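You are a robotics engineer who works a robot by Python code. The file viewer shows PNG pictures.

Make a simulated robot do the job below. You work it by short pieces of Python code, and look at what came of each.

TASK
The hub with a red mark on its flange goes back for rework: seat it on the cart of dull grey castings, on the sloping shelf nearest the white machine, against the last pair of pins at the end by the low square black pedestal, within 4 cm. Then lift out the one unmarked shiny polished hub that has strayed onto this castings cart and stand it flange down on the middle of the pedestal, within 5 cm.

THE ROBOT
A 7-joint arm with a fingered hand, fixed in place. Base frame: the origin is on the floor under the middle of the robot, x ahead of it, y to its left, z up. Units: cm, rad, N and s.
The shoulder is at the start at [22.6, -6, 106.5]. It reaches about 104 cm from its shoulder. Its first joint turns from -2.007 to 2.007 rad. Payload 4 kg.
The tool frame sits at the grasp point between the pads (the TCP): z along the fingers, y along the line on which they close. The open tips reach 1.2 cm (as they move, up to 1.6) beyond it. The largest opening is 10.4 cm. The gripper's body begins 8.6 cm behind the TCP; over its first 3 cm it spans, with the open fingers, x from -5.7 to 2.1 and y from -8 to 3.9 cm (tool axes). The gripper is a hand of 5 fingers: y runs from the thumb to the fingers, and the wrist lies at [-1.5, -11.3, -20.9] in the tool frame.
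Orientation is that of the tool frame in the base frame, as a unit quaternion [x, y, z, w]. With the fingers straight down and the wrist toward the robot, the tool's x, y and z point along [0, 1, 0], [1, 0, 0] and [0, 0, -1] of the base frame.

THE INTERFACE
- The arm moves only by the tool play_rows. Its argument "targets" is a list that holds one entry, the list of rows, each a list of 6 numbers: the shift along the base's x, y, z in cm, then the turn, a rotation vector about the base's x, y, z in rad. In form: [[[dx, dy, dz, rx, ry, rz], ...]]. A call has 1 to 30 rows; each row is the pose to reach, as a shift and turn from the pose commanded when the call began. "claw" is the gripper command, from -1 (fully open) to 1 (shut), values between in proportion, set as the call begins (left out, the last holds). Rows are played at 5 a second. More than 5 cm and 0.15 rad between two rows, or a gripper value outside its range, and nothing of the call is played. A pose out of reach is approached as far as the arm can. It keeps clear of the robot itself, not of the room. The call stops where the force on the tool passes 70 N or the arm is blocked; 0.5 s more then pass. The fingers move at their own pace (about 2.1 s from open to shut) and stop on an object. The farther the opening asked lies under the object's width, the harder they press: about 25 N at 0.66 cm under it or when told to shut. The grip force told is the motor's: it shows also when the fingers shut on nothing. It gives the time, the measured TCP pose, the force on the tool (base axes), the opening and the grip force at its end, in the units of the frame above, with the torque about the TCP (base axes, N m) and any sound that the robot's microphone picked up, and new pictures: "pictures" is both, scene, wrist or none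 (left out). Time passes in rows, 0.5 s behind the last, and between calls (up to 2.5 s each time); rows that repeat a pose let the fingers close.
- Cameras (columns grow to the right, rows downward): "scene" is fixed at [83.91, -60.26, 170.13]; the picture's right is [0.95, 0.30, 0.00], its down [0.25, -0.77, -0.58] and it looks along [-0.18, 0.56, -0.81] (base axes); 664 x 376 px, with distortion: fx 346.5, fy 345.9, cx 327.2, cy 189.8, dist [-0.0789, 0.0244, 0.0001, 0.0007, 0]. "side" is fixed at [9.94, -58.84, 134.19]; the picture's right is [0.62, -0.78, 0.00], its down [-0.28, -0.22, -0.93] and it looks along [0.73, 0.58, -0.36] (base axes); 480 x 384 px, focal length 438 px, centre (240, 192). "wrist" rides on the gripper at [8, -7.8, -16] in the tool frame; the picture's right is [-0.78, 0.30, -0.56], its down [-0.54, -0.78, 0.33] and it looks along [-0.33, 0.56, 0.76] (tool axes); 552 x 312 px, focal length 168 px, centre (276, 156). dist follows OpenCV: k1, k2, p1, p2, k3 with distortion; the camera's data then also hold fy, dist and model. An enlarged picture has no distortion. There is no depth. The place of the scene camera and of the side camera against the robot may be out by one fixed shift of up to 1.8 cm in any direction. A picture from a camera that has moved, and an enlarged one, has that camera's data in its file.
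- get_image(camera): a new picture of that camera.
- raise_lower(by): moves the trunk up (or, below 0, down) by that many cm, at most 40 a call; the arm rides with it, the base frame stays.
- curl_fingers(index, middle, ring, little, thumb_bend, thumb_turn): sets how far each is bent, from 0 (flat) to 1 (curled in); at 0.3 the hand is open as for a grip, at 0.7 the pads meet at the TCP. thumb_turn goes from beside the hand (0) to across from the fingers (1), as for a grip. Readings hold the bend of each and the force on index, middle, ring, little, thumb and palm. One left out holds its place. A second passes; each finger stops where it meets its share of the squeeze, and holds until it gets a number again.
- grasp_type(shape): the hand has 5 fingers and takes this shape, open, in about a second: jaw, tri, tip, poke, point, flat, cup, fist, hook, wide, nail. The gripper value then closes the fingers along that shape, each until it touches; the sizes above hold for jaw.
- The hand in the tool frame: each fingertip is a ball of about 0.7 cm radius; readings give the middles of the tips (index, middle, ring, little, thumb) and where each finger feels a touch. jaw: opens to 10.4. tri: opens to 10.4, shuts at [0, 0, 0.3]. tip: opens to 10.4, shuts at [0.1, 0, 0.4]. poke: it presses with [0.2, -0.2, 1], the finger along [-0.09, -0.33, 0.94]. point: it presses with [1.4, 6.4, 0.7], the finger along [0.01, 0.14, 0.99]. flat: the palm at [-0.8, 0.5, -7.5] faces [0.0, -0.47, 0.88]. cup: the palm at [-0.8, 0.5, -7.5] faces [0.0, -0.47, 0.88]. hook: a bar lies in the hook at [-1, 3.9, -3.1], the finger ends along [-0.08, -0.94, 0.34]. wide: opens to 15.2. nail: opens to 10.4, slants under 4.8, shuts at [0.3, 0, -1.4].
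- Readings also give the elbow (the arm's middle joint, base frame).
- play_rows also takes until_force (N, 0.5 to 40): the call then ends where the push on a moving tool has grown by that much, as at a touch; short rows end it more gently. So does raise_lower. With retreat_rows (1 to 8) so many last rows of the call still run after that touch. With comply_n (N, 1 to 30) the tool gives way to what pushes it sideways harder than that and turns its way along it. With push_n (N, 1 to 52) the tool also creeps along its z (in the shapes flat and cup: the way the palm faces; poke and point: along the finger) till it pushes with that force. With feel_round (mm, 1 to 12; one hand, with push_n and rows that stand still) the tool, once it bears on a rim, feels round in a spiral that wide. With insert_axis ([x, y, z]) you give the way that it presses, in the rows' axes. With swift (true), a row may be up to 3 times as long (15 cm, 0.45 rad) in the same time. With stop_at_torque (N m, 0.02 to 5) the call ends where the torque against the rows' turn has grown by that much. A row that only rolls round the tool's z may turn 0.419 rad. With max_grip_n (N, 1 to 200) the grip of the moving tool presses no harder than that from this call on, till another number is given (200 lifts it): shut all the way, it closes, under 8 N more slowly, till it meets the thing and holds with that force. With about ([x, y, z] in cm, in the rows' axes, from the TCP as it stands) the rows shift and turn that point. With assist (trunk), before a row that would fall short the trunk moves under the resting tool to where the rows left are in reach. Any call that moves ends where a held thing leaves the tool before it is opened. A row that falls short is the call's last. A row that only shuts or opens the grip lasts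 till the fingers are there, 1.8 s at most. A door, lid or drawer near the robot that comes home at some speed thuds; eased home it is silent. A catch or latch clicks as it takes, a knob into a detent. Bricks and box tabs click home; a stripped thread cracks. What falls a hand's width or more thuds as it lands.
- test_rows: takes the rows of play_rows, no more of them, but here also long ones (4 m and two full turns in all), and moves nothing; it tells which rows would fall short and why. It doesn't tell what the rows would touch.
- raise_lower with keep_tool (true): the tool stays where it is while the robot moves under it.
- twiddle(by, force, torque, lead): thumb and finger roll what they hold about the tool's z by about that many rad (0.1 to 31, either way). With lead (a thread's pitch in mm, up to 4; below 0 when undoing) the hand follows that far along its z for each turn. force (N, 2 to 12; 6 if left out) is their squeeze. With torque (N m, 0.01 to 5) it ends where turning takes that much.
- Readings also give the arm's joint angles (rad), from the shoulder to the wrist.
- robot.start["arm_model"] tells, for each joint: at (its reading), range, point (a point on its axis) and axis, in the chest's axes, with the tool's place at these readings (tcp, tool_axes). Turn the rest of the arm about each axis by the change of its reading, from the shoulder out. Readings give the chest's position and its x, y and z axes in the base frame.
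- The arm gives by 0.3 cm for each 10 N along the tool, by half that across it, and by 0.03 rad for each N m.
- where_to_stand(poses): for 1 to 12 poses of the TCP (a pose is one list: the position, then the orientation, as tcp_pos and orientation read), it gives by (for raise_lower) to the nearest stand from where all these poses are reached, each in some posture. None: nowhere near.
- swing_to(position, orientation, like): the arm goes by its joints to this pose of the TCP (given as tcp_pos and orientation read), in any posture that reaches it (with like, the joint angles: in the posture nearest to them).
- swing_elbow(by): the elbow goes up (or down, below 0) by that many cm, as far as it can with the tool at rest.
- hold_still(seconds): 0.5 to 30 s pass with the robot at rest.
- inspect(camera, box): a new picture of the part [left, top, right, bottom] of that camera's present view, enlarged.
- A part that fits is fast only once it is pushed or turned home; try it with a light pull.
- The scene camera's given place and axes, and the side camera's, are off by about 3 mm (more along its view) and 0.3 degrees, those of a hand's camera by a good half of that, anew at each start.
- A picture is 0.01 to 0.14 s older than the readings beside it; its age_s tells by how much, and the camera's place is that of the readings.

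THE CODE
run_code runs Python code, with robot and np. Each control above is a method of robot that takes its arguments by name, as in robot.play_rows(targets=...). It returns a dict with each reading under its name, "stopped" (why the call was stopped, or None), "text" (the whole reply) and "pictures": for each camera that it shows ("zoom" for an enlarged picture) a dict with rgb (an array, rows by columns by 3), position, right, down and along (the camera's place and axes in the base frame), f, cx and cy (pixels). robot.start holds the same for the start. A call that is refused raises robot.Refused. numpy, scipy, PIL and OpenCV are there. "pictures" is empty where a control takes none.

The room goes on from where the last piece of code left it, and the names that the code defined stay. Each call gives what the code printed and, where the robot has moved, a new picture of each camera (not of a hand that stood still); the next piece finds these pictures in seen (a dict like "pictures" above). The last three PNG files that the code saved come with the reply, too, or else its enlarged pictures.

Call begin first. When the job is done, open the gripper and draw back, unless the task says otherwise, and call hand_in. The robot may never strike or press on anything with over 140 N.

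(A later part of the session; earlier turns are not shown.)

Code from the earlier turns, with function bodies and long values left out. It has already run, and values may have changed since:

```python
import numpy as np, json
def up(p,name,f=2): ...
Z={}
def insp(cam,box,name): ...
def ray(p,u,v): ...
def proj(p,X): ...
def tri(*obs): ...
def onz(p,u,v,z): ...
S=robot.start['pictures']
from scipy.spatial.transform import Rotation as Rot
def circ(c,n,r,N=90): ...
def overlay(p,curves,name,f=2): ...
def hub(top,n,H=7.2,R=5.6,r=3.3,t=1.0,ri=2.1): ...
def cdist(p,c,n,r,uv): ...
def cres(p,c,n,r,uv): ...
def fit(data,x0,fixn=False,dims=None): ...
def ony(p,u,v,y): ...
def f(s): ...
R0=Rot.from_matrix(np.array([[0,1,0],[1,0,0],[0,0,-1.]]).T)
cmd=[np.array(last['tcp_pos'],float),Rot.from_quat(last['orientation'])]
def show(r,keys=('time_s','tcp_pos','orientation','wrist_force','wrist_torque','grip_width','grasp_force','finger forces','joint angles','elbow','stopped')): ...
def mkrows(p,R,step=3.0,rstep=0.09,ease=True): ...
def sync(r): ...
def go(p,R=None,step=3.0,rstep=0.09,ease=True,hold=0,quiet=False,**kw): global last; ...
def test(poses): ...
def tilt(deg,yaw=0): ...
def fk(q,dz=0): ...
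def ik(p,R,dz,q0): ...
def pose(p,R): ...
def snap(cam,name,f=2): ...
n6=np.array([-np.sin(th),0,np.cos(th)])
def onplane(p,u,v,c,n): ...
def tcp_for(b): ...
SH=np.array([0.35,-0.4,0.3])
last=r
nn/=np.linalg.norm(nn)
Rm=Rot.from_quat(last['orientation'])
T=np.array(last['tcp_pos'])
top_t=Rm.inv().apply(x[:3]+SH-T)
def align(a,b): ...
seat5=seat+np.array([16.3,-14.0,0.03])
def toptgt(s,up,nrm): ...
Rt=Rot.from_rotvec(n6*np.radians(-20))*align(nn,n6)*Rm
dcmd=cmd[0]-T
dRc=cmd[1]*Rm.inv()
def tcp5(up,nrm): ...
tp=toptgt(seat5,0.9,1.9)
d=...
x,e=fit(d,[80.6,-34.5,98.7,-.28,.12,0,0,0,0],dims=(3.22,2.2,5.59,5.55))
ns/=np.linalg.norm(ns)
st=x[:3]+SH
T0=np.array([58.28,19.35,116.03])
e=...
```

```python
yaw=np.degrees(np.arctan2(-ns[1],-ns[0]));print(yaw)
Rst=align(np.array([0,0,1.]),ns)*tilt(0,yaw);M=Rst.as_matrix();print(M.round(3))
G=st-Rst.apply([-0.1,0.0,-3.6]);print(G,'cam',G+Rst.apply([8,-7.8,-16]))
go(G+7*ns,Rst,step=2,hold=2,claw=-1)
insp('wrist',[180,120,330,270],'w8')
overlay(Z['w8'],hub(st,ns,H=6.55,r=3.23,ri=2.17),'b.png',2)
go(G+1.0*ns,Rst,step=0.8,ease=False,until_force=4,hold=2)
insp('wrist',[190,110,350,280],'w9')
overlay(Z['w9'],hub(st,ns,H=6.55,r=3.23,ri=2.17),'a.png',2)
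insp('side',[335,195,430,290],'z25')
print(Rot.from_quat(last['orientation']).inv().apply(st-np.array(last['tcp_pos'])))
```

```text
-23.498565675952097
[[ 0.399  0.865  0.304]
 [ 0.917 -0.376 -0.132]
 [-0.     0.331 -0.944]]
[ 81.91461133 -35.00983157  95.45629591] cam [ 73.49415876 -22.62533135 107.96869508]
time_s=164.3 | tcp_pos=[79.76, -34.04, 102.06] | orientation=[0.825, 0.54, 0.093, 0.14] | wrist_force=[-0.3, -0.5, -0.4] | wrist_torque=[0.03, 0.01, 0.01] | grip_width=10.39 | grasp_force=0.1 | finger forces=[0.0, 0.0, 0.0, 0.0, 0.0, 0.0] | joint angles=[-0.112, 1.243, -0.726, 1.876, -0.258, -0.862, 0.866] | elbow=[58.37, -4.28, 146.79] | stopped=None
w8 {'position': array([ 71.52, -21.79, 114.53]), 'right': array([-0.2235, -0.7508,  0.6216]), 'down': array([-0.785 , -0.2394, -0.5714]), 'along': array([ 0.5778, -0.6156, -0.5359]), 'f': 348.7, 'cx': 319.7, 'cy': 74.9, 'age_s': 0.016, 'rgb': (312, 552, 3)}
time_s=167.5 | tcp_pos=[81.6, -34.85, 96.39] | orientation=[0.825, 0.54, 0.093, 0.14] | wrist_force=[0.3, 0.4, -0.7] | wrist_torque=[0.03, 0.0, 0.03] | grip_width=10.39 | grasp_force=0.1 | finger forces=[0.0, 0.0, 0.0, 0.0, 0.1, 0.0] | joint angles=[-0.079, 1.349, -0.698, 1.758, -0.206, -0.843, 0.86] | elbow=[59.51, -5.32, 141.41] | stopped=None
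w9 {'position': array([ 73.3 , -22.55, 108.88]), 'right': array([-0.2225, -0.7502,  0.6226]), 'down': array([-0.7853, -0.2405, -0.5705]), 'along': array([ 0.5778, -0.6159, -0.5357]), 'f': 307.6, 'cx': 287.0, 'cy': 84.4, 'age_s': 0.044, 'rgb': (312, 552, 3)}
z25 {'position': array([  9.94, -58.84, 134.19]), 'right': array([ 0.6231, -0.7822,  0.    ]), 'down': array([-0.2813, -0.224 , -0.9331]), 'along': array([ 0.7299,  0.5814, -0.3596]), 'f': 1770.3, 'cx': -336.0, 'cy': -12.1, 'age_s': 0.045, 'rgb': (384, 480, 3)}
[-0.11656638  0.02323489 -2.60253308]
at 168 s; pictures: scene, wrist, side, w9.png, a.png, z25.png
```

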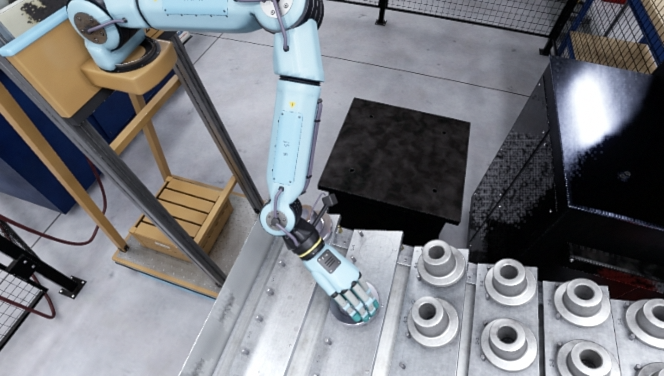

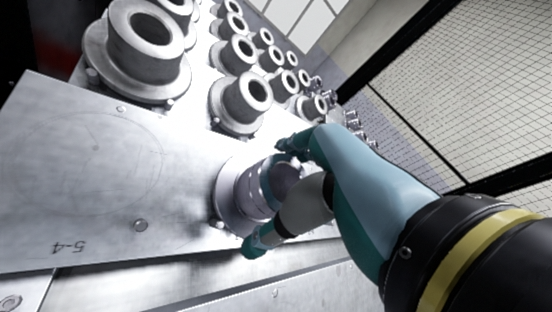

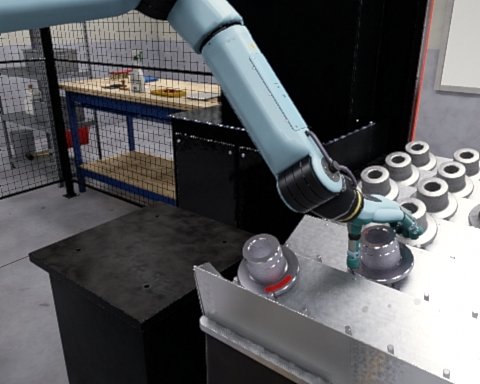

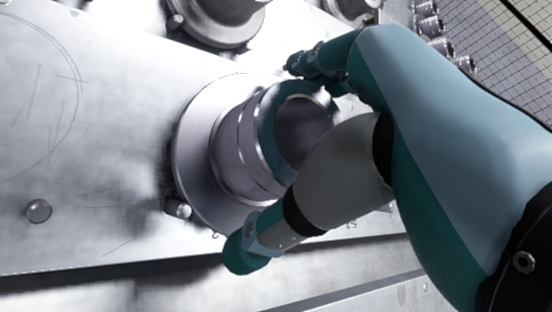

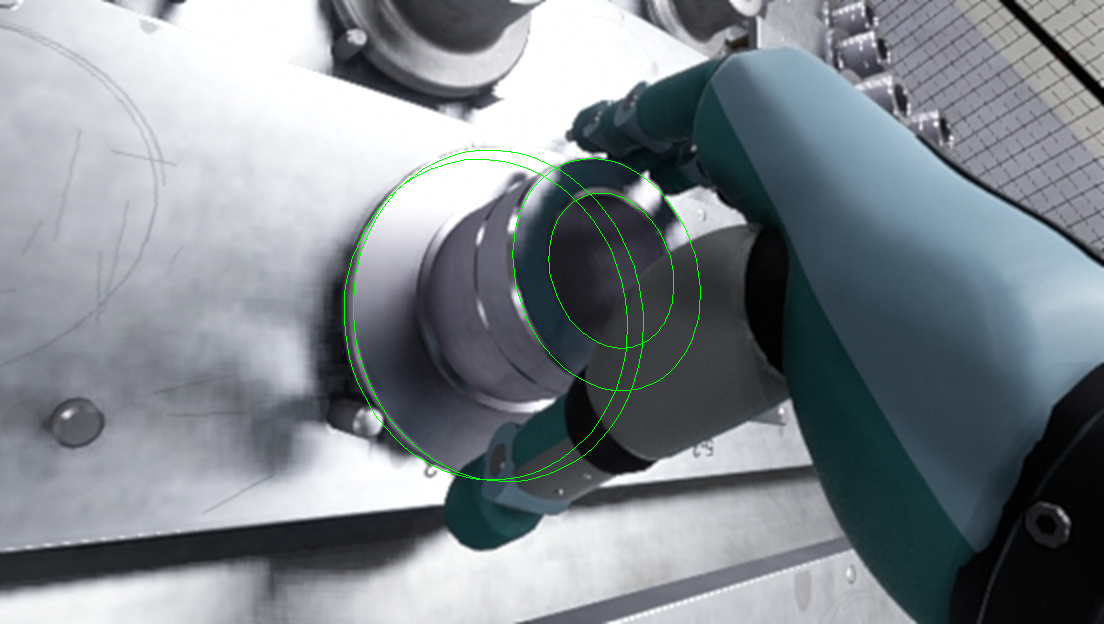

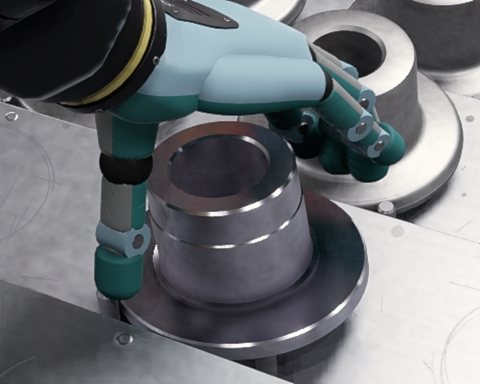

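```python
go(G+0.12*M[:,1],Rst,step=0.3,ease=False,until_force=4,hold=2)
print(Rot.from_quat(last['orientation']).inv().apply(st-np.array(last['tcp_pos'])))
r=robot.play_rows(targets=[[[0]*6]*15],claw=1);last=r;print(r['text'])
insp('wrist',[190,110,350,280],'w9')
insp('side',[335,195,430,290],'z25')
```

```text
time_s=168.9 | tcp_pos=[82.09, -35.11, 95.43] | orientation=[0.825, 0.54, 0.093, 0.14] | wrist_force=[0.4, 0.0, 1.3] | wrist_torque=[0.05, 0.01, 0.03] | grip_width=10.39 | grasp_force=0.1 | finger forces=[0.0, 0.0, 0.0, 0.1, 0.1, 0.0] | joint angles=[-0.07, 1.37, -0.693, 1.73, -0.197, -0.834, 0.859] | elbow=[59.37, -5.52, 140.42] | stopped=None
[-0.07198535 -0.18061572 -3.69145799]
time_s: 173.7
tcp_pos: [82.04, -35.09, 95.4]
orientation: [0.825, 0.54, 0.092, 0.14]
wrist_force: [-1.9, 0.8, 0.0]
mean force: [-1.21, 0.62, -0.16]
wrist_torque: [-0.01, 0.02, -0.02]
grip_width: 5.54
grasp_force: 24.7
shape: jaw
bend: [0.46, 0.47, 0.52, 0.52, 0.52, 1.0]
finger forces: [12.6, 8.4, 0.1, 0.0, 23.7, 0.1]
fingertips: [[0.63, 3.84, 0.42], [-1.06, 3.68, 0.46], [-2.82, 3.08, 0.02], [-4.24, 3.3, -1.24], [0.04, -3.7, 0.29]]
touch: [[0.48, 3.37, 0.41], [-0.95, 3.34, 0.43], -, -, [-0.05, -3.22, 0.38]]
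joint angles: [-0.07, 1.37, -0.693, 1.73, -0.197, -0.836, 0.857]
elbow: [59.37, -5.52, 140.42]
joints allow a turn about the tool's z of: [3.491, -4.363]
trunk travel left (down, up): [-88.5, 2.5]
chest position: [17.57, -0.05, 135.0]
chest axes: [[1.0, 0.0, -0.0009], [0.0, 1.0, 0.0004], [0.0009, -0.0004, 1.0]]
w9 {'position': array([ 73.67, -22.82, 108.01]), 'right': array([-0.2208, -0.751 ,  0.6224]), 'down': array([-0.7863, -0.2405, -0.5691]), 'along': array([ 0.577 , -0.615 , -0.5374]), 'f': 307.6, 'cx': 287.0, 'cy': 84.4, 'age_s': 0.033, 'rgb': (312, 552, 3)}
z25 {'position': array([  9.94, -58.84, 134.19]), 'right': array([ 0.6231, -0.7822,  0.    ]), 'down': array([-0.2813, -0.224 , -0.9331]), 'along': array([ 0.7299,  0.5814, -0.3596]), 'f': 1770.3, 'cx': -336.0, 'cy': -12.1, 'age_s': 0.035, 'rgb': (384, 480, 3)}
at 174 s; pictures: scene, wrist, side, w9.png, z25.png
```

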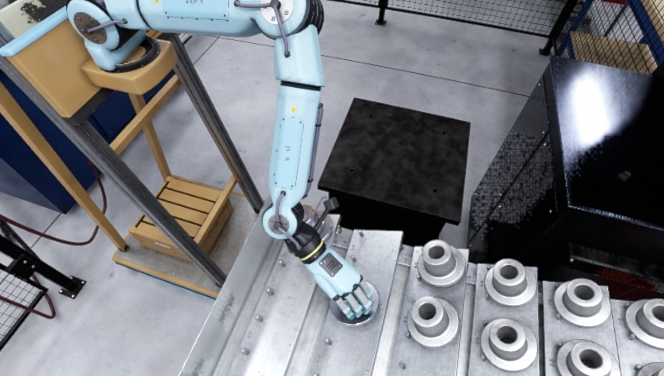

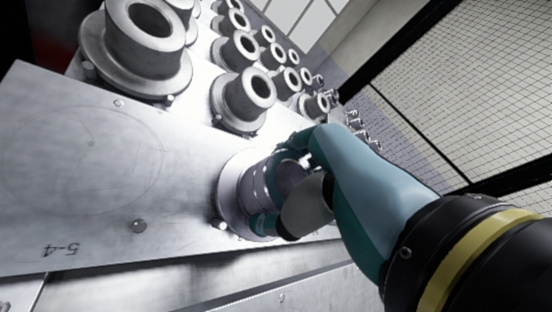

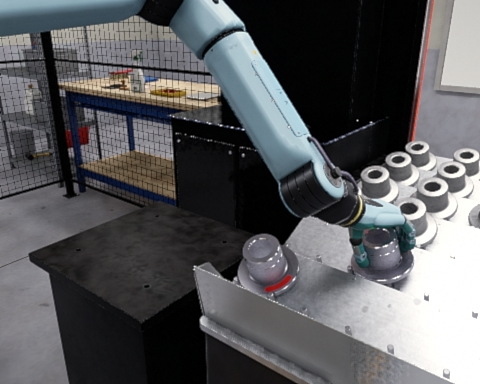

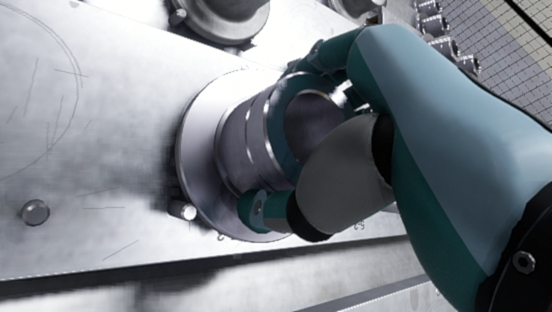

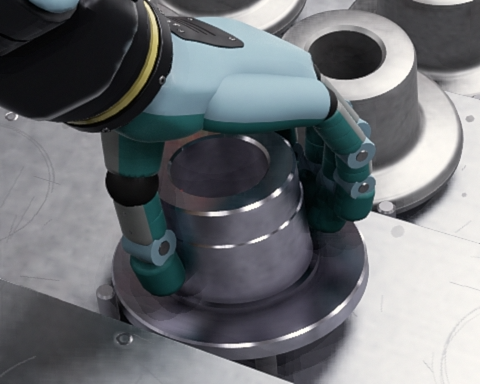

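```python
r=robot.curl_fingers(index=0.9,middle=0.9,ring=0.9,thumb_bend=0.9);print(r['text'])
r=robot.hold_still(seconds=1.5);last=r;print(r['text'])
insp('wrist',[190,110,350,280],'w10')
insp('side',[335,195,430,290],'z25')
```

```text
time_s: 175.1
tcp_pos: [81.99, -35.2, 95.69]
orientation: [0.823, 0.541, 0.094, 0.141]
wrist_force: [-2.7, 0.0, 4.1]
mean force: [-1.85, 0.19, 2.33]
wrist_torque: [-0.04, -0.06, 0.1]
grip_width: 6.11
grasp_force: 18.5
shape: fingers
bend: [0.46, 0.46, 0.59, 0.53, 0.36, 1.0]
finger forces: [6.5, 5.3, 6.8, 0.0, 19.1, 0.0]
fingertips: [[0.69, 3.68, 0.53], [-1.23, 3.7, 0.64], [-3.29, 2.15, -0.14], [-4.42, 3.15, -1.22], [0.1, -3.96, 0.44]]
touch: [[0.57, 3.27, 0.45], [-1.13, 3.25, 0.7], [-2.81, 2.01, -0.14], -, [0.1, -3.29, -2.98]]
joint angles: [-0.07, 1.368, -0.695, 1.733, -0.195, -0.843, 0.855]
elbow: [59.74, -5.73, 140.71]
trunk travel left (down, up): [-88.5, 2.5]
chest position: [17.54, -0.05, 135.01]
chest axes: [[1.0, 0.0, -0.0007], [0.0, 1.0, 0.0004], [0.0007, -0.0004, 1.0]]
time_s: 176.6
tcp_pos: [81.99, -35.2, 95.69]
orientation: [0.823, 0.541, 0.094, 0.142]
wrist_force: [-3.1, -0.3, 3.5]
mean force: [-3.0, -0.36, 4.24]
wrist_torque: [-0.01, -0.04, 0.05]
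grip_width: 6.11
grasp_force: 18.9
shape: fingers
bend: [0.46, 0.46, 0.59, 0.53, 0.36, 1.0]
finger forces: [6.5, 5.5, 6.9, 0.0, 19.2, 0.0]
fingertips: [[0.69, 3.68, 0.53], [-1.23, 3.7, 0.64], [-3.29, 2.15, -0.14], [-4.42, 3.15, -1.22], [0.1, -3.96, 0.44]]
touch: [[0.53, 3.38, 0.48], [-1.17, 3.27, 0.66], [-2.8, 2.01, -0.05], -, [0.07, -3.29, -3.06]]
joint angles: [-0.07, 1.368, -0.695, 1.733, -0.195, -0.845, 0.855]
elbow: [59.74, -5.73, 140.71]
trunk travel left (down, up): [-88.5, 2.5]
chest position: [17.54, -0.04, 135.0]
chest axes: [[1.0, 0.0, -0.0007], [0.0, 1.0, 0.0004], [0.0007, -0.0004, 1.0]]
w10 {'position': array([ 73.53, -22.97, 108.11]), 'right': array([-0.2236, -0.7486,  0.6242]), 'down': array([-0.7817, -0.2447, -0.5736]), 'along': array([ 0.5822, -0.6161, -0.5305]), 'f': 307.6, 'cx': 287.0, 'cy': 84.4, 'age_s': 0.045, 'rgb': (312, 552, 3)}
z25 {'position': array([  9.94, -58.84, 134.19]), 'right': array([ 0.6231, -0.7822,  0.    ]), 'down': array([-0.2813, -0.224 , -0.9331]), 'along': array([ 0.7299,  0.5814, -0.3596]), 'f': 1770.3, 'cx': -336.0, 'cy': -12.1, 'age_s': 0.08, 'rgb': (384, 480, 3)}
at 177 s; pictures: scene, wrist, side, w10.png, z25.png
```

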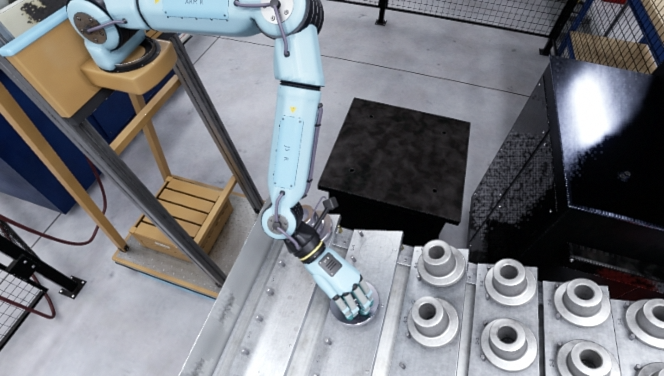

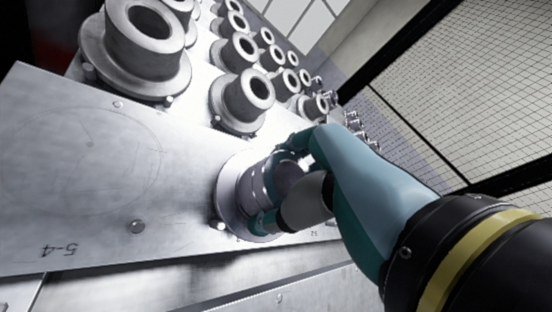

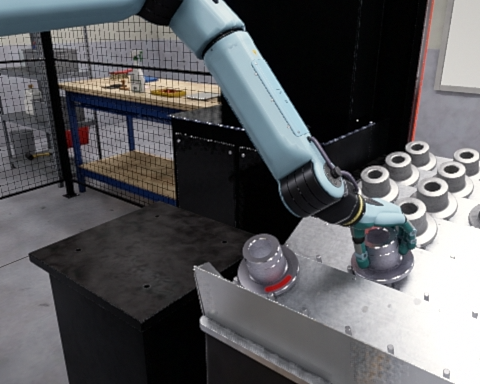

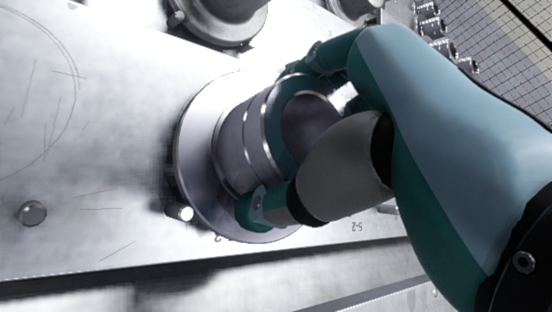

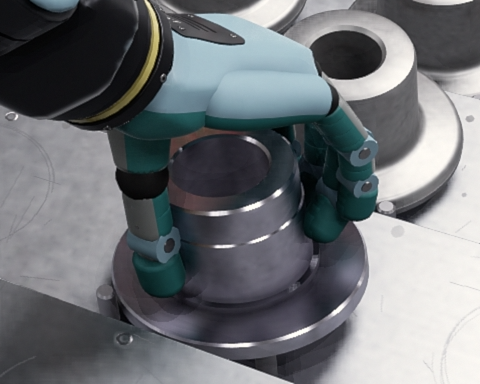

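```python
r=robot.play_rows(targets=[[[0]*6]*8],claw=-0.75);last=r;show(r,('tcp_pos','shape','grip_width','finger forces','fingertips','wrist_force'))
r=robot.play_rows(targets=[[[0]*6]*15],claw=1,max_grip_n=45);last=r;print(r['text'])
insp('wrist',[190,110,350,280],'w10')
insp('side',[335,195,430,290],'z25')
```

```text
tcp_pos=[82.14, -35.01, 95.43] | shape=jaw | grip_width=9.08 | finger forces=[0.0, 0.1, 0.1, 0.0, 0.0, 0.0] | fingertips=[[0.68, 5.26, 0.33], [-1.12, 5.18, 0.34], [-2.84, 5.33, -0.03], [-4.27, 4.96, -1.41], [-0.01, -5.27, 0.32]] | wrist_force=[-0.3, 0.1, -1.0]
time_s: 183.7
tcp_pos: [81.87, -35.07, 95.44]
orientation: [0.824, 0.542, 0.093, 0.14]
wrist_force: [-2.2, 2.3, 0.1]
mean force: [-1.47, 0.8, 0.06]
wrist_torque: [0.0, 0.06, 0.06]
grip_width: 5.43
grasp_force: 24.8
shape: jaw
bend: [0.46, 0.47, 0.52, 0.52, 0.53, 1.0]
finger forces: [13.4, 7.7, 0.1, 0.0, 24.4, 0.0]
fingertips: [[0.61, 3.83, 0.43], [-1.11, 3.8, 0.39], [-2.8, 3.24, 0.01], [-4.31, 3.36, -1.16], [-0.05, -3.72, 0.2]]
touch: [[0.5, 3.39, 0.35], [-0.99, 3.29, 0.44], -, -, [-0.01, -3.19, 0.26]]
joint angles: [-0.07, 1.37, -0.693, 1.73, -0.199, -0.838, 0.857]
elbow: [59.57, -5.43, 140.25]
joints allow a turn about the tool's z of: [3.491, -4.363]
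trunk travel left (down, up): [-88.5, 2.5]
chest position: [17.57, -0.04, 135.0]
chest axes: [[1.0, 0.0, -0.0009], [0.0, 1.0, 0.0004], [0.0009, -0.0004, 1.0]]
w10 {'position': array([ 73.73, -22.71, 108.01]), 'right': array([-0.2201, -0.7503,  0.6234]), 'down': array([-0.785 , -0.2432, -0.5697]), 'along': array([ 0.5791, -0.6148, -0.5354]), 'f': 307.6, 'cx': 287.0, 'cy': 84.4, 'age_s': 0.016, 'rgb': (312, 552, 3)}
z25 {'position': array([  9.94, -58.84, 134.19]), 'right': array([ 0.6231, -0.7822,  0.    ]), 'down': array([-0.2813, -0.224 , -0.9331]), 'along': array([ 0.7299,  0.5814, -0.3596]), 'f': 1770.3, 'cx': -336.0, 'cy': -12.1, 'age_s': 0.084, 'rgb': (384, 480, 3)}
at 184 s; pictures: scene, wrist, side, w10.png, z25.png
```

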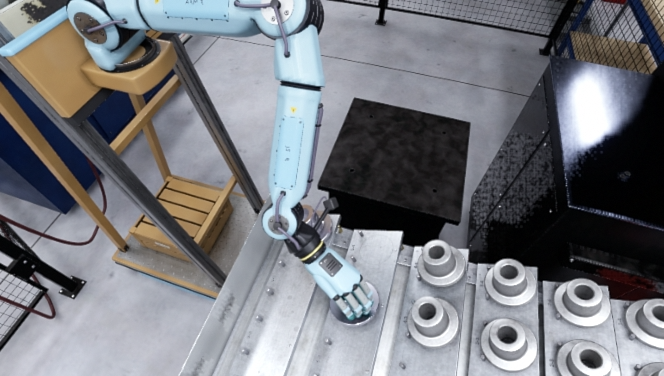

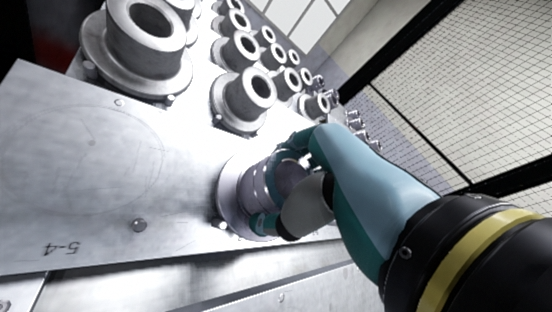

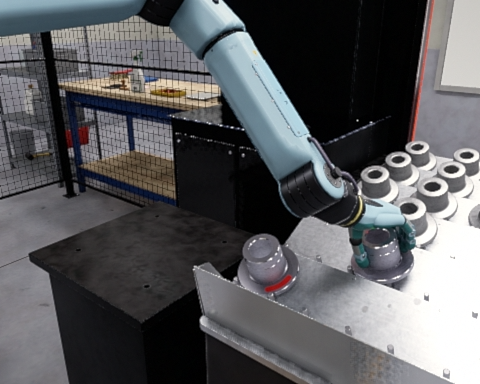

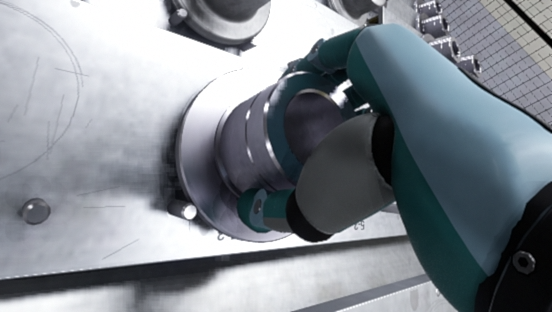

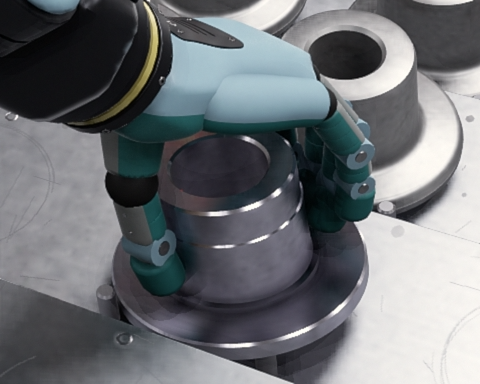

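```python
def play(rows,**kw):
    global last
    rows=np.array(rows)
    r=robot.play_rows(targets=[[list(map(float,x)) for x in rows]],**kw);last=r
    if r['stopped']: sync(r);print('STOPPED',r['text'])
    else:
        cmd[0]=cmd[0]+rows[-1,:3];cmd[1]=Rot.from_rotvec(rows[-1,3:])*cmd[1];show(r)
    return r
Z['g0']=Z['w10']
Rup=tilt(0,yaw);rv=(Rup*cmd[1].inv()).as_rotvec();yd=np.array([np.cos(np.radians(yaw)),np.sin(np.radians(yaw)),0])
t=np.arange(1,17)/16;s_=(1-np.cos(np.pi*t))/2
rows=[np.r_[np.array([0,0,3.6])*a+0.7*yd*a**1.3,rv*a**1.3] for a in s_];rows+=rows[-1:]*2
play(rows);print(last['mean force'],last['fingertips'])
insp('wrist',[190,110,350,280],'g1')
insp('side',[340,195,430,285],'z27')
insp('scene',[320,270,395,335],'z28')
Rm=Rot.from_quat(last['orientation']);T=np.array(last['tcp_pos']);tp=T+Rm.apply([-0.1,0.05,-3.6]);nn=Rm.apply([0,0,-1])
overlay(Z['g1'],hub(tp,nn,H=6.55,r=3.23,ri=2.17),'a.png',2)
overlay(Z['z27'],hub(tp-SH,nn,H=6.55,r=3.23,ri=2.17),'b.png',2)
overlay(Z['z28'],hub(tp-SH,nn,H=6.55,r=3.23,ri=2.17),'c.png',2)
```

```text
time_s=187.6 | tcp_pos=[82.83, -35.41, 98.84] | orientation=[0.836, 0.548, 0.0, 0.001] | wrist_force=[-0.2, -1.2, -17.7] | wrist_torque=[0.04, 0.02, -0.01] | grip_width=5.3 | grasp_force=25.0 | finger forces=[13.7, 8.2, 0.4, 0.1, 21.4, 0.0] | joint angles=[0.134, 1.138, -0.463, 1.592, -0.92, -0.365, 1.201] | elbow=[57.07, -13.09, 149.3] | stopped=None
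    touch [[0.56, 3.39, 0.45], [-1.07, 3.3, 0.41], None, None, [0.12, -3.2, 0.34]]
[-0.09, 0.13, -17.48] [[0.61, 3.83, 0.43], [-1.2, 3.67, 0.33], [-2.75, 3.12, 0.0], [-4.31, 3.36, -1.16], [0.13, -3.72, 0.3]]
g1 {'position': array([ 78.79, -25.11, 114.94]), 'right': array([-0.0416, -0.8286,  0.5583]), 'down': array([-0.9246, -0.18  , -0.3358]), 'along': array([ 0.3788, -0.5302, -0.7586]), 'f': 307.6, 'cx': 287.0, 'cy': 84.4, 'age_s': 0.026, 'rgb': (312, 552, 3)}
z27 {'position': array([  9.94, -58.84, 134.19]), 'right': array([ 0.6231, -0.7822,  0.    ]), 'down': array([-0.2813, -0.224 , -0.9331]), 'along': array([ 0.7299,  0.5814, -0.3596]), 'f': 1868.7, 'cx': -378.7, 'cy': -12.8, 'age_s': 0.061, 'rgb': (384, 480, 3)}
z28 {'position': array([ 83.91, -60.26, 170.13]), 'right': array([0.9525, 0.3046, 0.    ]), 'down': array([ 0.2473, -0.7734, -0.5837]), 'along': array([-0.1778,  0.556 , -0.812 ]), 'f': 1945.6, 'cx': 159.4, 'cy': -453.1, 'age_s': 0.077, 'rgb': (377, 664, 3)}
at 188 s; pictures: scene, wrist, side, a.png, b.png, c.png
```

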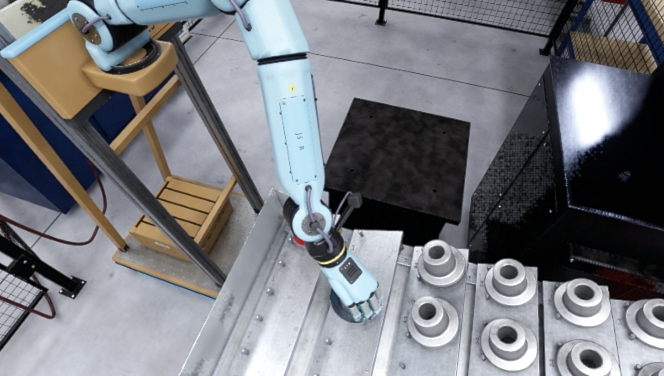

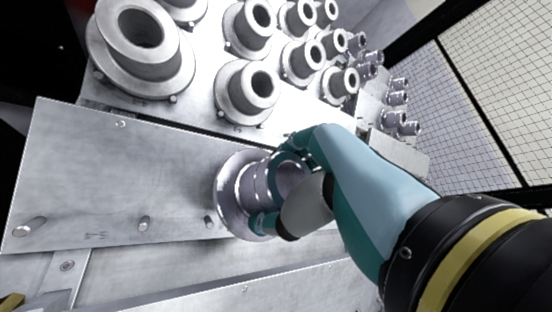

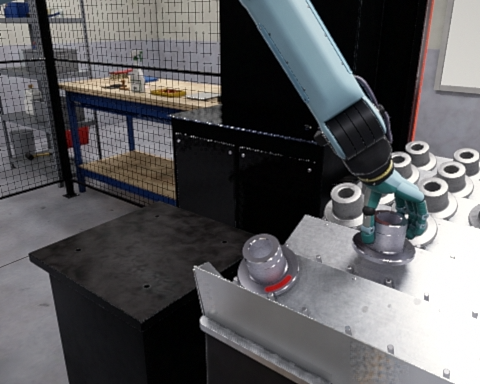

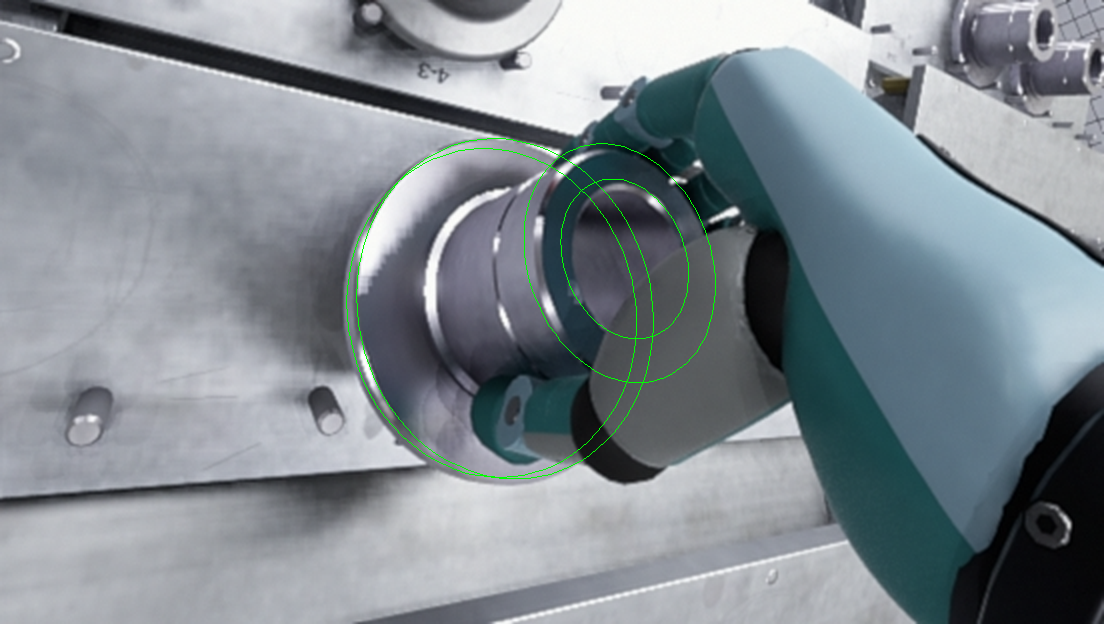

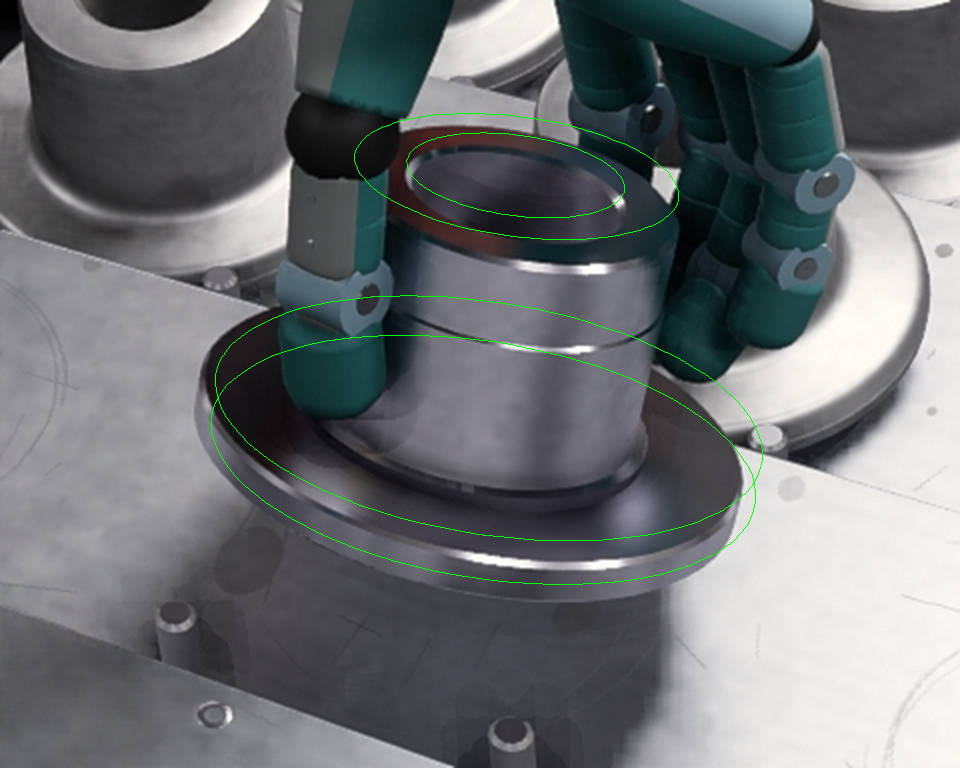

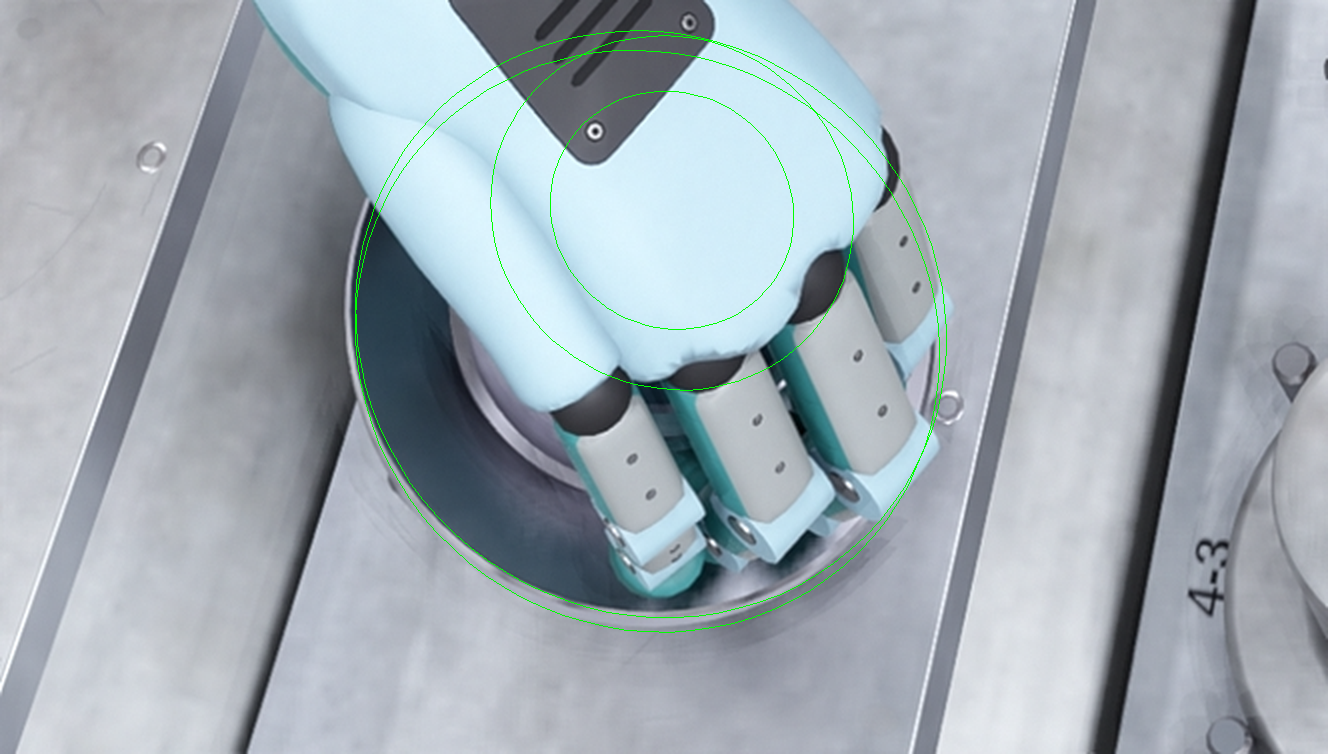

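```python
ped=np.array([83.28,32.25,73.2])+np.array([0.45,-0.05,0.25]);print(ped)
test([([82.8,-35,102],Rup),([82.8,-22,102],Rup),([83.3,15,101],Rup),([83.7,32.2,90],Rup),([83.7,32.2,77],Rup)])
t=np.arange(1,21)/20;s_=(1-np.cos(np.pi*t))/2
rows=[np.r_[np.array([0,13*a**1.6,2.8*(1-(1-a)**2)]),0,0,0] for a in s_];rows+=rows[-1:]*2
play(rows);print(last['mean force'],last['fingertips'])
insp('wrist',[190,110,350,280],'g2')
Rm=Rot.from_quat(last['orientation']);T=np.array(last['tcp_pos']);tp=T+Rm.apply([-0.1,0.05,-3.6]);nn=Rm.apply([0,0,-1])
overlay(Z['g2'],hub(tp,nn,H=6.55,r=3.23,ri=2.17),'a.png',2)
u,v=proj(S['side'],T-SH)[0];insp('side',[int(u-45),int(v-45),int(u+45),int(v+45)],'z27')
overlay(Z['z27'],hub(tp-SH,nn,H=6.55,r=3.23,ri=2.17),'b.png',2)
```

```text
[83.73 32.2  73.45]
every row is in reach
fingertips at the last pose, as now bent (base frame): [[87.5, 31.2, 76.5], [86.7, 29.6, 76.5], [85.5, 28.4, 76.9], [85.1, 26.9, 78.1], [80.4, 33.8, 76.6]]
time_s=192.1 | tcp_pos=[82.73, -22.52, 101.77] | orientation=[0.837, 0.547, 0.0, 0.0] | wrist_force=[-0.9, -0.2, -17.5] | wrist_torque=[0.01, 0.0, 0.0] | grip_width=5.3 | grasp_force=24.9 | finger forces=[13.7, 8.0, 0.3, 0.0, 21.5, 0.0] | joint angles=[-0.145, 1.045, -0.524, 1.775, -0.682, -0.319, 1.14] | elbow=[55.8, -2.78, 152.92] | stopped=None
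    touch [[0.43, 3.39, 0.37], [-1.13, 3.31, 0.42], [-2.31, 2.68, -0.02], None, [0.12, -3.15, 0.31]]
[-0.12, 0.14, -17.34] [[0.61, 3.83, 0.43], [-1.17, 3.78, 0.35], [-2.75, 3.12, 0.0], [-4.31, 3.36, -1.16], [0.13, -3.72, 0.3]]
g2 {'position': array([ 78.79, -12.15, 117.94]), 'right': array([-0.0387, -0.8298,  0.5567]), 'down': array([-0.9246, -0.1815, -0.3348]), 'along': array([ 0.3789, -0.5277, -0.7602]), 'f': 307.6, 'cx': 287.0, 'cy': 84.4, 'age_s': 0.035, 'rgb': (312, 552, 3)}
z27 {'position': array([  9.94, -58.84, 134.19]), 'right': array([ 0.6231, -0.7822,  0.    ]), 'down': array([-0.2813, -0.224 , -0.9331]), 'along': array([ 0.7299,  0.5814, -0.3596]), 'f': 1868.7, 'cx': -114.1, 'cy': 153.6, 'age_s': 0.07, 'rgb': (384, 480, 3)}
at 192 s; pictures: scene, wrist, side, a.png, z27.png, b.png
```

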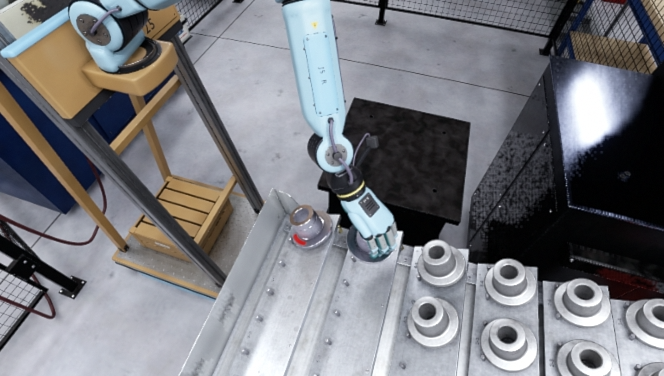

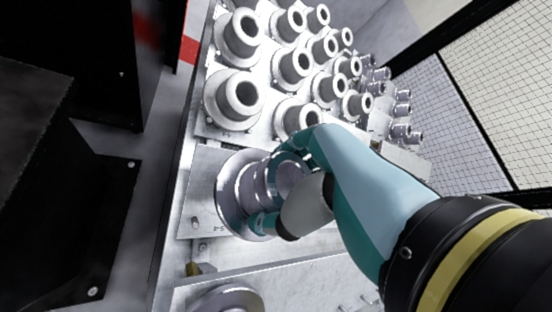

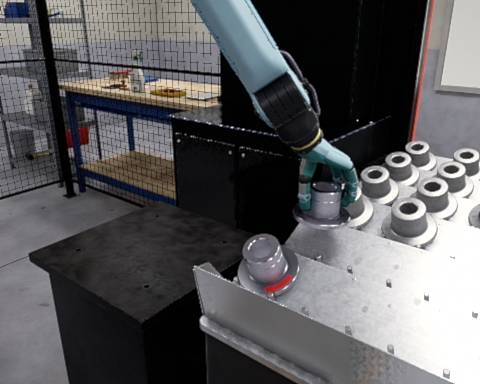

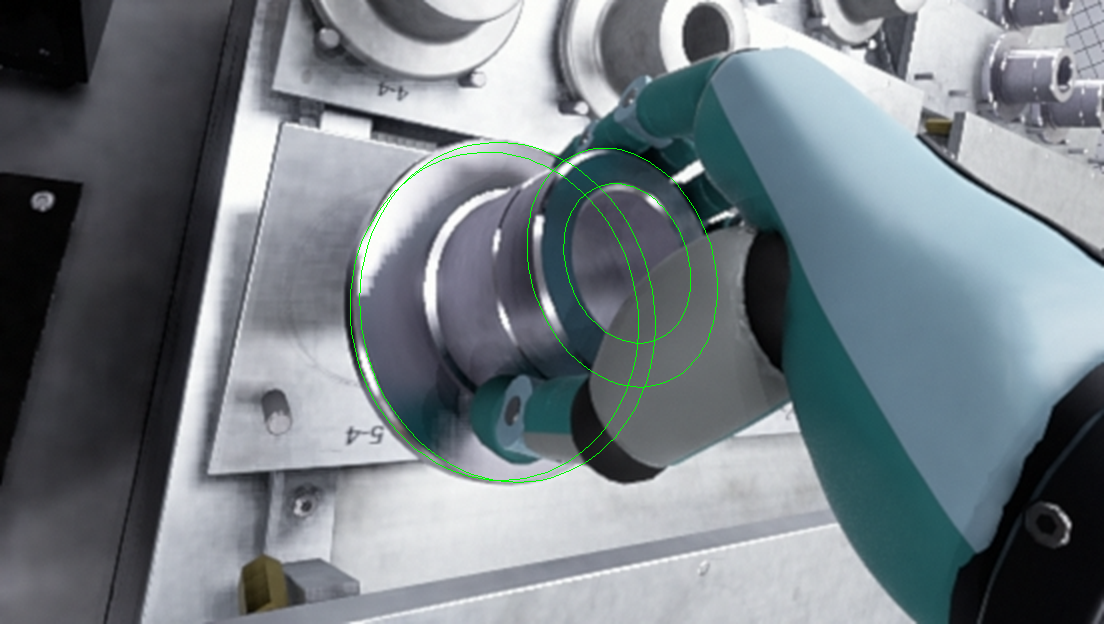

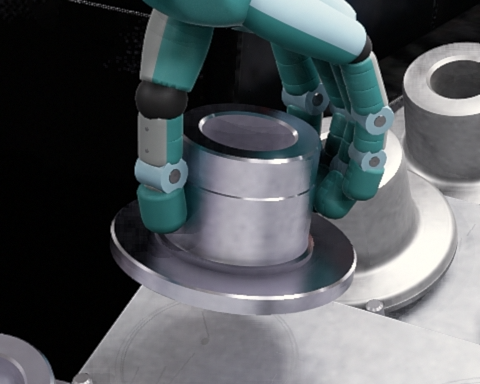

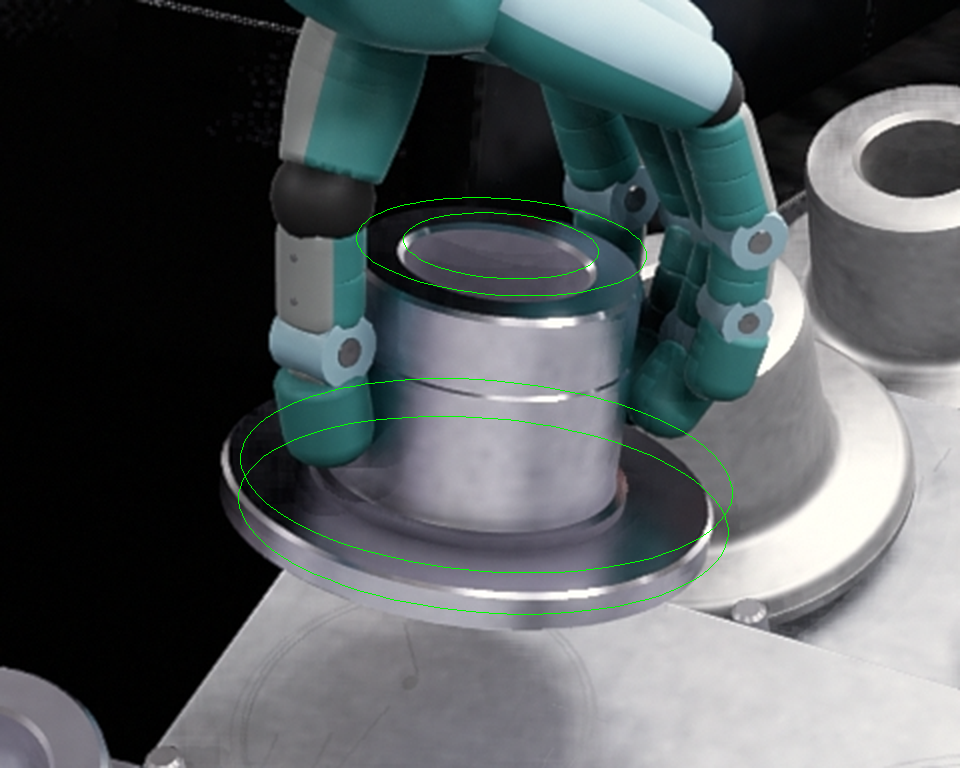

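```python
t=np.arange(1,30)/29;s_=(1-np.cos(np.pi*t))/2
dy=32.2-last['tcp_pos'][1];dx=83.75-last['tcp_pos'][0];dz=89-last['tcp_pos'][2]
def sm(a): a=np.clip(a,0,1);return a*a*(3-2*a)
rows=[np.r_[dx*a,dy*a,dz*sm((tt-0.42)/0.58),0,0,0] for a,tt in zip(s_,t)];rows+=rows[-1:]
print([(round(-22.5+r_[1]),round(101.8+r_[2])) for r_ in rows])
play(rows);print(last['fingertips'])
insp('wrist',[190,110,350,280],'g3')
Rm=Rot.from_quat(last['orientation']);T=np.array(last['tcp_pos']);tp=T+Rm.apply([-0.1,0.05,-3.6]);nn=Rm.apply([0,0,-1])
overlay(Z['g3'],hub(tp,nn,H=6.55,r=3.23,ri=2.17),'a.png',2)
```

```text
[(-22, 102), (-22, 102), (-21, 102), (-20, 102), (-19, 102), (-17, 102), (-15, 102), (-13, 102), (-10, 102), (-8, 102), (-5, 102), (-2, 102), (0, 102), (3, 101), (6, 101), (9, 100), (12, 99), (15, 98), (18, 97), (20, 96), (23, 95), (25, 94), (27, 93), (28, 92), (30, 91), (31, 90), (32, 90), (32, 89), (32, 89), (32, 89)]
time_s=198.8 | tcp_pos=[83.84, 32.47, 88.97] | orientation=[0.837, 0.548, 0.001, 0.002] | wrist_force=[-0.6, -0.1, -18.5] | wrist_torque=[-0.03, 0.02, 0.02] | grip_width=5.26 | grasp_force=25.1 | finger forces=[13.7, 8.2, 0.4, 0.1, 21.3, 0.0] | joint angles=[-0.92, 1.456, -0.543, 1.096, -0.204, 0.431, 1.491] | elbow=[45.33, 26.87, 134.47] | stopped=None
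    touch [[0.52, 3.46, 0.31], [-1.11, 3.38, 0.38], [-2.25, 2.72, 0.03], None, [0.05, -3.25, 0.32]]
[[0.61, 3.83, 0.43], [-1.17, 3.78, 0.35], [-2.75, 3.12, 0.0], [-4.31, 3.36, -1.16], [0.13, -3.72, 0.3]]
g3 {'position': array([ 79.87,  42.82, 104.98]), 'right': array([-0.039 , -0.8286,  0.5584]), 'down': array([-0.9254, -0.1809, -0.333 ]), 'along': array([ 0.377 , -0.5297, -0.7598]), 'f': 307.6, 'cx': 287.0, 'cy': 84.4, 'age_s': 0.023, 'rgb': (312, 552, 3)}
at 199 s; pictures: scene, wrist, side, g3.png, a.png
```

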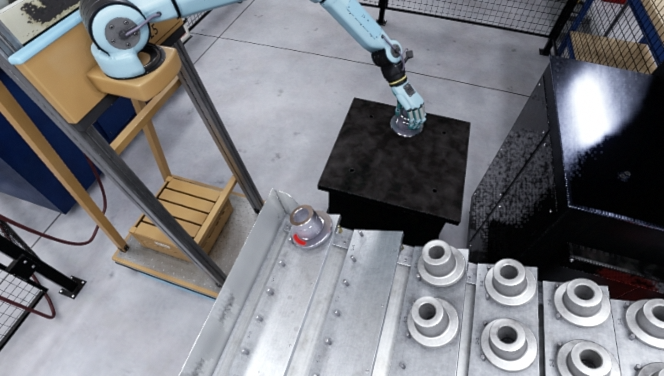

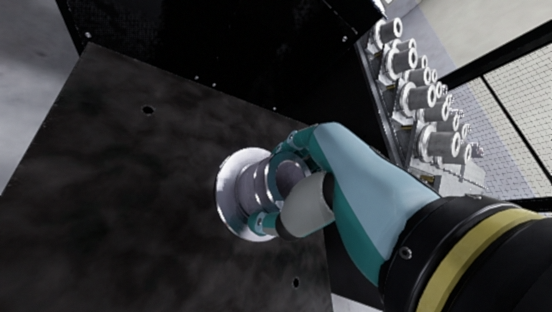

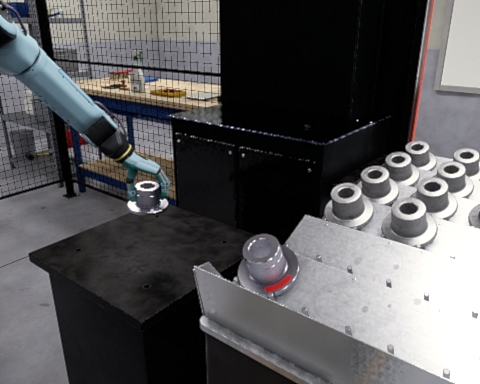

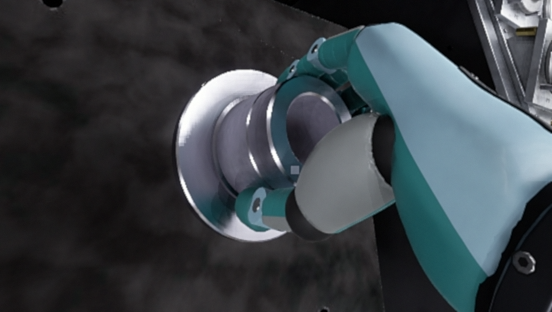

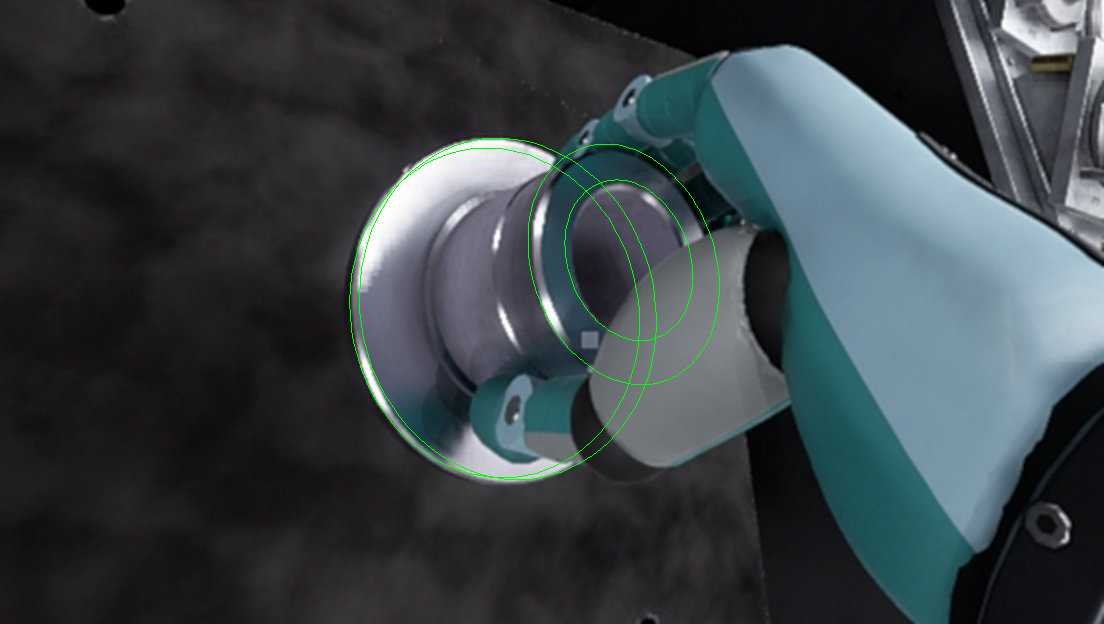

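```python
nh=Rm.apply([-0.065,0,-1]);nh/=np.linalg.norm(nh)
Rp=align(nh,np.array([0,0,1.]))*cmd[1]
off=np.array(last['tcp_pos'])-cmd[0]
r=go(np.array([83.8,32.35,78.8])-off,Rp,step=1.2,hold=1)
if not r['stopped']:
    r=go(cmd[0]+[0,0,-2.4],step=0.2,ease=False,until_force=9)
r=robot.hold_still(seconds=0.6);last=r;show(r,('tcp_pos','mean force','wrist_torque','finger forces'))
insp('side',[105,195,195,275],'z19')
insp('scene',[358,100,448,180],'z20')
```

```text
time_s=202.2 | tcp_pos=[83.76, 32.38, 78.97] | orientation=[0.836, 0.548, -0.027, 0.018] | wrist_force=[0.6, 0.1, -17.6] | wrist_torque=[0.05, 0.0, -0.02] | grip_width=5.26 | grasp_force=24.8 | finger forces=[14.0, 7.9, 0.3, 0.0, 21.2, 0.0] | joint angles=[-0.862, 1.709, -0.55, 0.77, -0.19, 0.565, 1.517] | elbow=[46.51, 24.41, 124.02] | stopped=None
    touch [[0.54, 3.4, 0.4], [-1.09, 3.35, 0.38], [-2.33, 2.72, -0.05], None, [0.14, -3.18, 0.3]]
STOPPED time_s: 205.6
tcp_pos: [83.7, 32.19, 77.0]
orientation: [0.836, 0.548, -0.025, 0.02]
wrist_force: [-0.5, 2.3, -13.9]
wrist_torque: [-0.04, -0.1, 0.05]
grip_width: 5.31
grasp_force: 24.7
shape: jaw
bend: [0.46, 0.47, 0.52, 0.52, 0.53, 0.99]
finger forces: [12.9, 8.7, 0.2, 0.0, 22.0, 0.1]
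fingertips: [[0.61, 3.83, 0.43], [-1.17, 3.78, 0.35], [-2.75, 3.12, 0.0], [-4.31, 3.36, -1.16], [0.26, -3.61, 0.3]]
touch: [[0.45, 3.35, 0.39], [-1.1, 3.29, 0.37], -, -, [0.3, -3.27, 0.28]]
joint angles: [-0.846, 1.765, -0.557, 0.693, -0.188, 0.592, 1.527]
elbow: [46.54, 23.11, 121.6]
joints allow a turn about the tool's z of: [0.175, -1.047]
trunk travel left (down, up): [-86.6, 4.4]
chest position: [17.97, 0.08, 133.05]
chest axes: [[1.0, 0.0, -0.0013], [0.0, 1.0, -0.0009], [0.0013, 0.0009, 1.0]]
stopped in row 13: the force on the tool changed by as much as was asked; the commanded pose now lies on the row's line, as far along as the tool got
tcp_pos=[83.71, 32.16, 77.02] | mean force=[-0.63, 0.83, -13.52] | wrist_torque=[-0.03, -0.11, 0.01] | finger forces=[12.8, 8.7, 0.2, 0.0, 22.0, 0.0]
    touch [[0.56, 3.38, 0.38], [-1.08, 3.32, 0.45], None, None, [0.26, -3.2, 0.24]]
z19 {'position': array([  9.94, -58.84, 134.19]), 'right': array([ 0.6231, -0.7822,  0.    ]), 'down': array([-0.2813, -0.224 , -0.9331]), 'along': array([ 0.7299,  0.5814, -0.3596]), 'f': 2102.2, 'cx': 672.0, 'cy': -14.4, 'age_s': 0.089, 'rgb': (384, 480, 3)}
z20 {'position': array([ 83.91, -60.26, 170.13]), 'right': array([0.9525, 0.3046, 0.    ]), 'down': array([ 0.2473, -0.7734, -0.5837]), 'along': array([-0.1778,  0.556 , -0.812 ]), 'f': 1602.4, 'cx': -22.6, 'cy': 421.8, 'age_s': 0.038, 'rgb': (377, 664, 3)}
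at 206 s; pictures: scene, wrist, side, z19.png, z20.png
```

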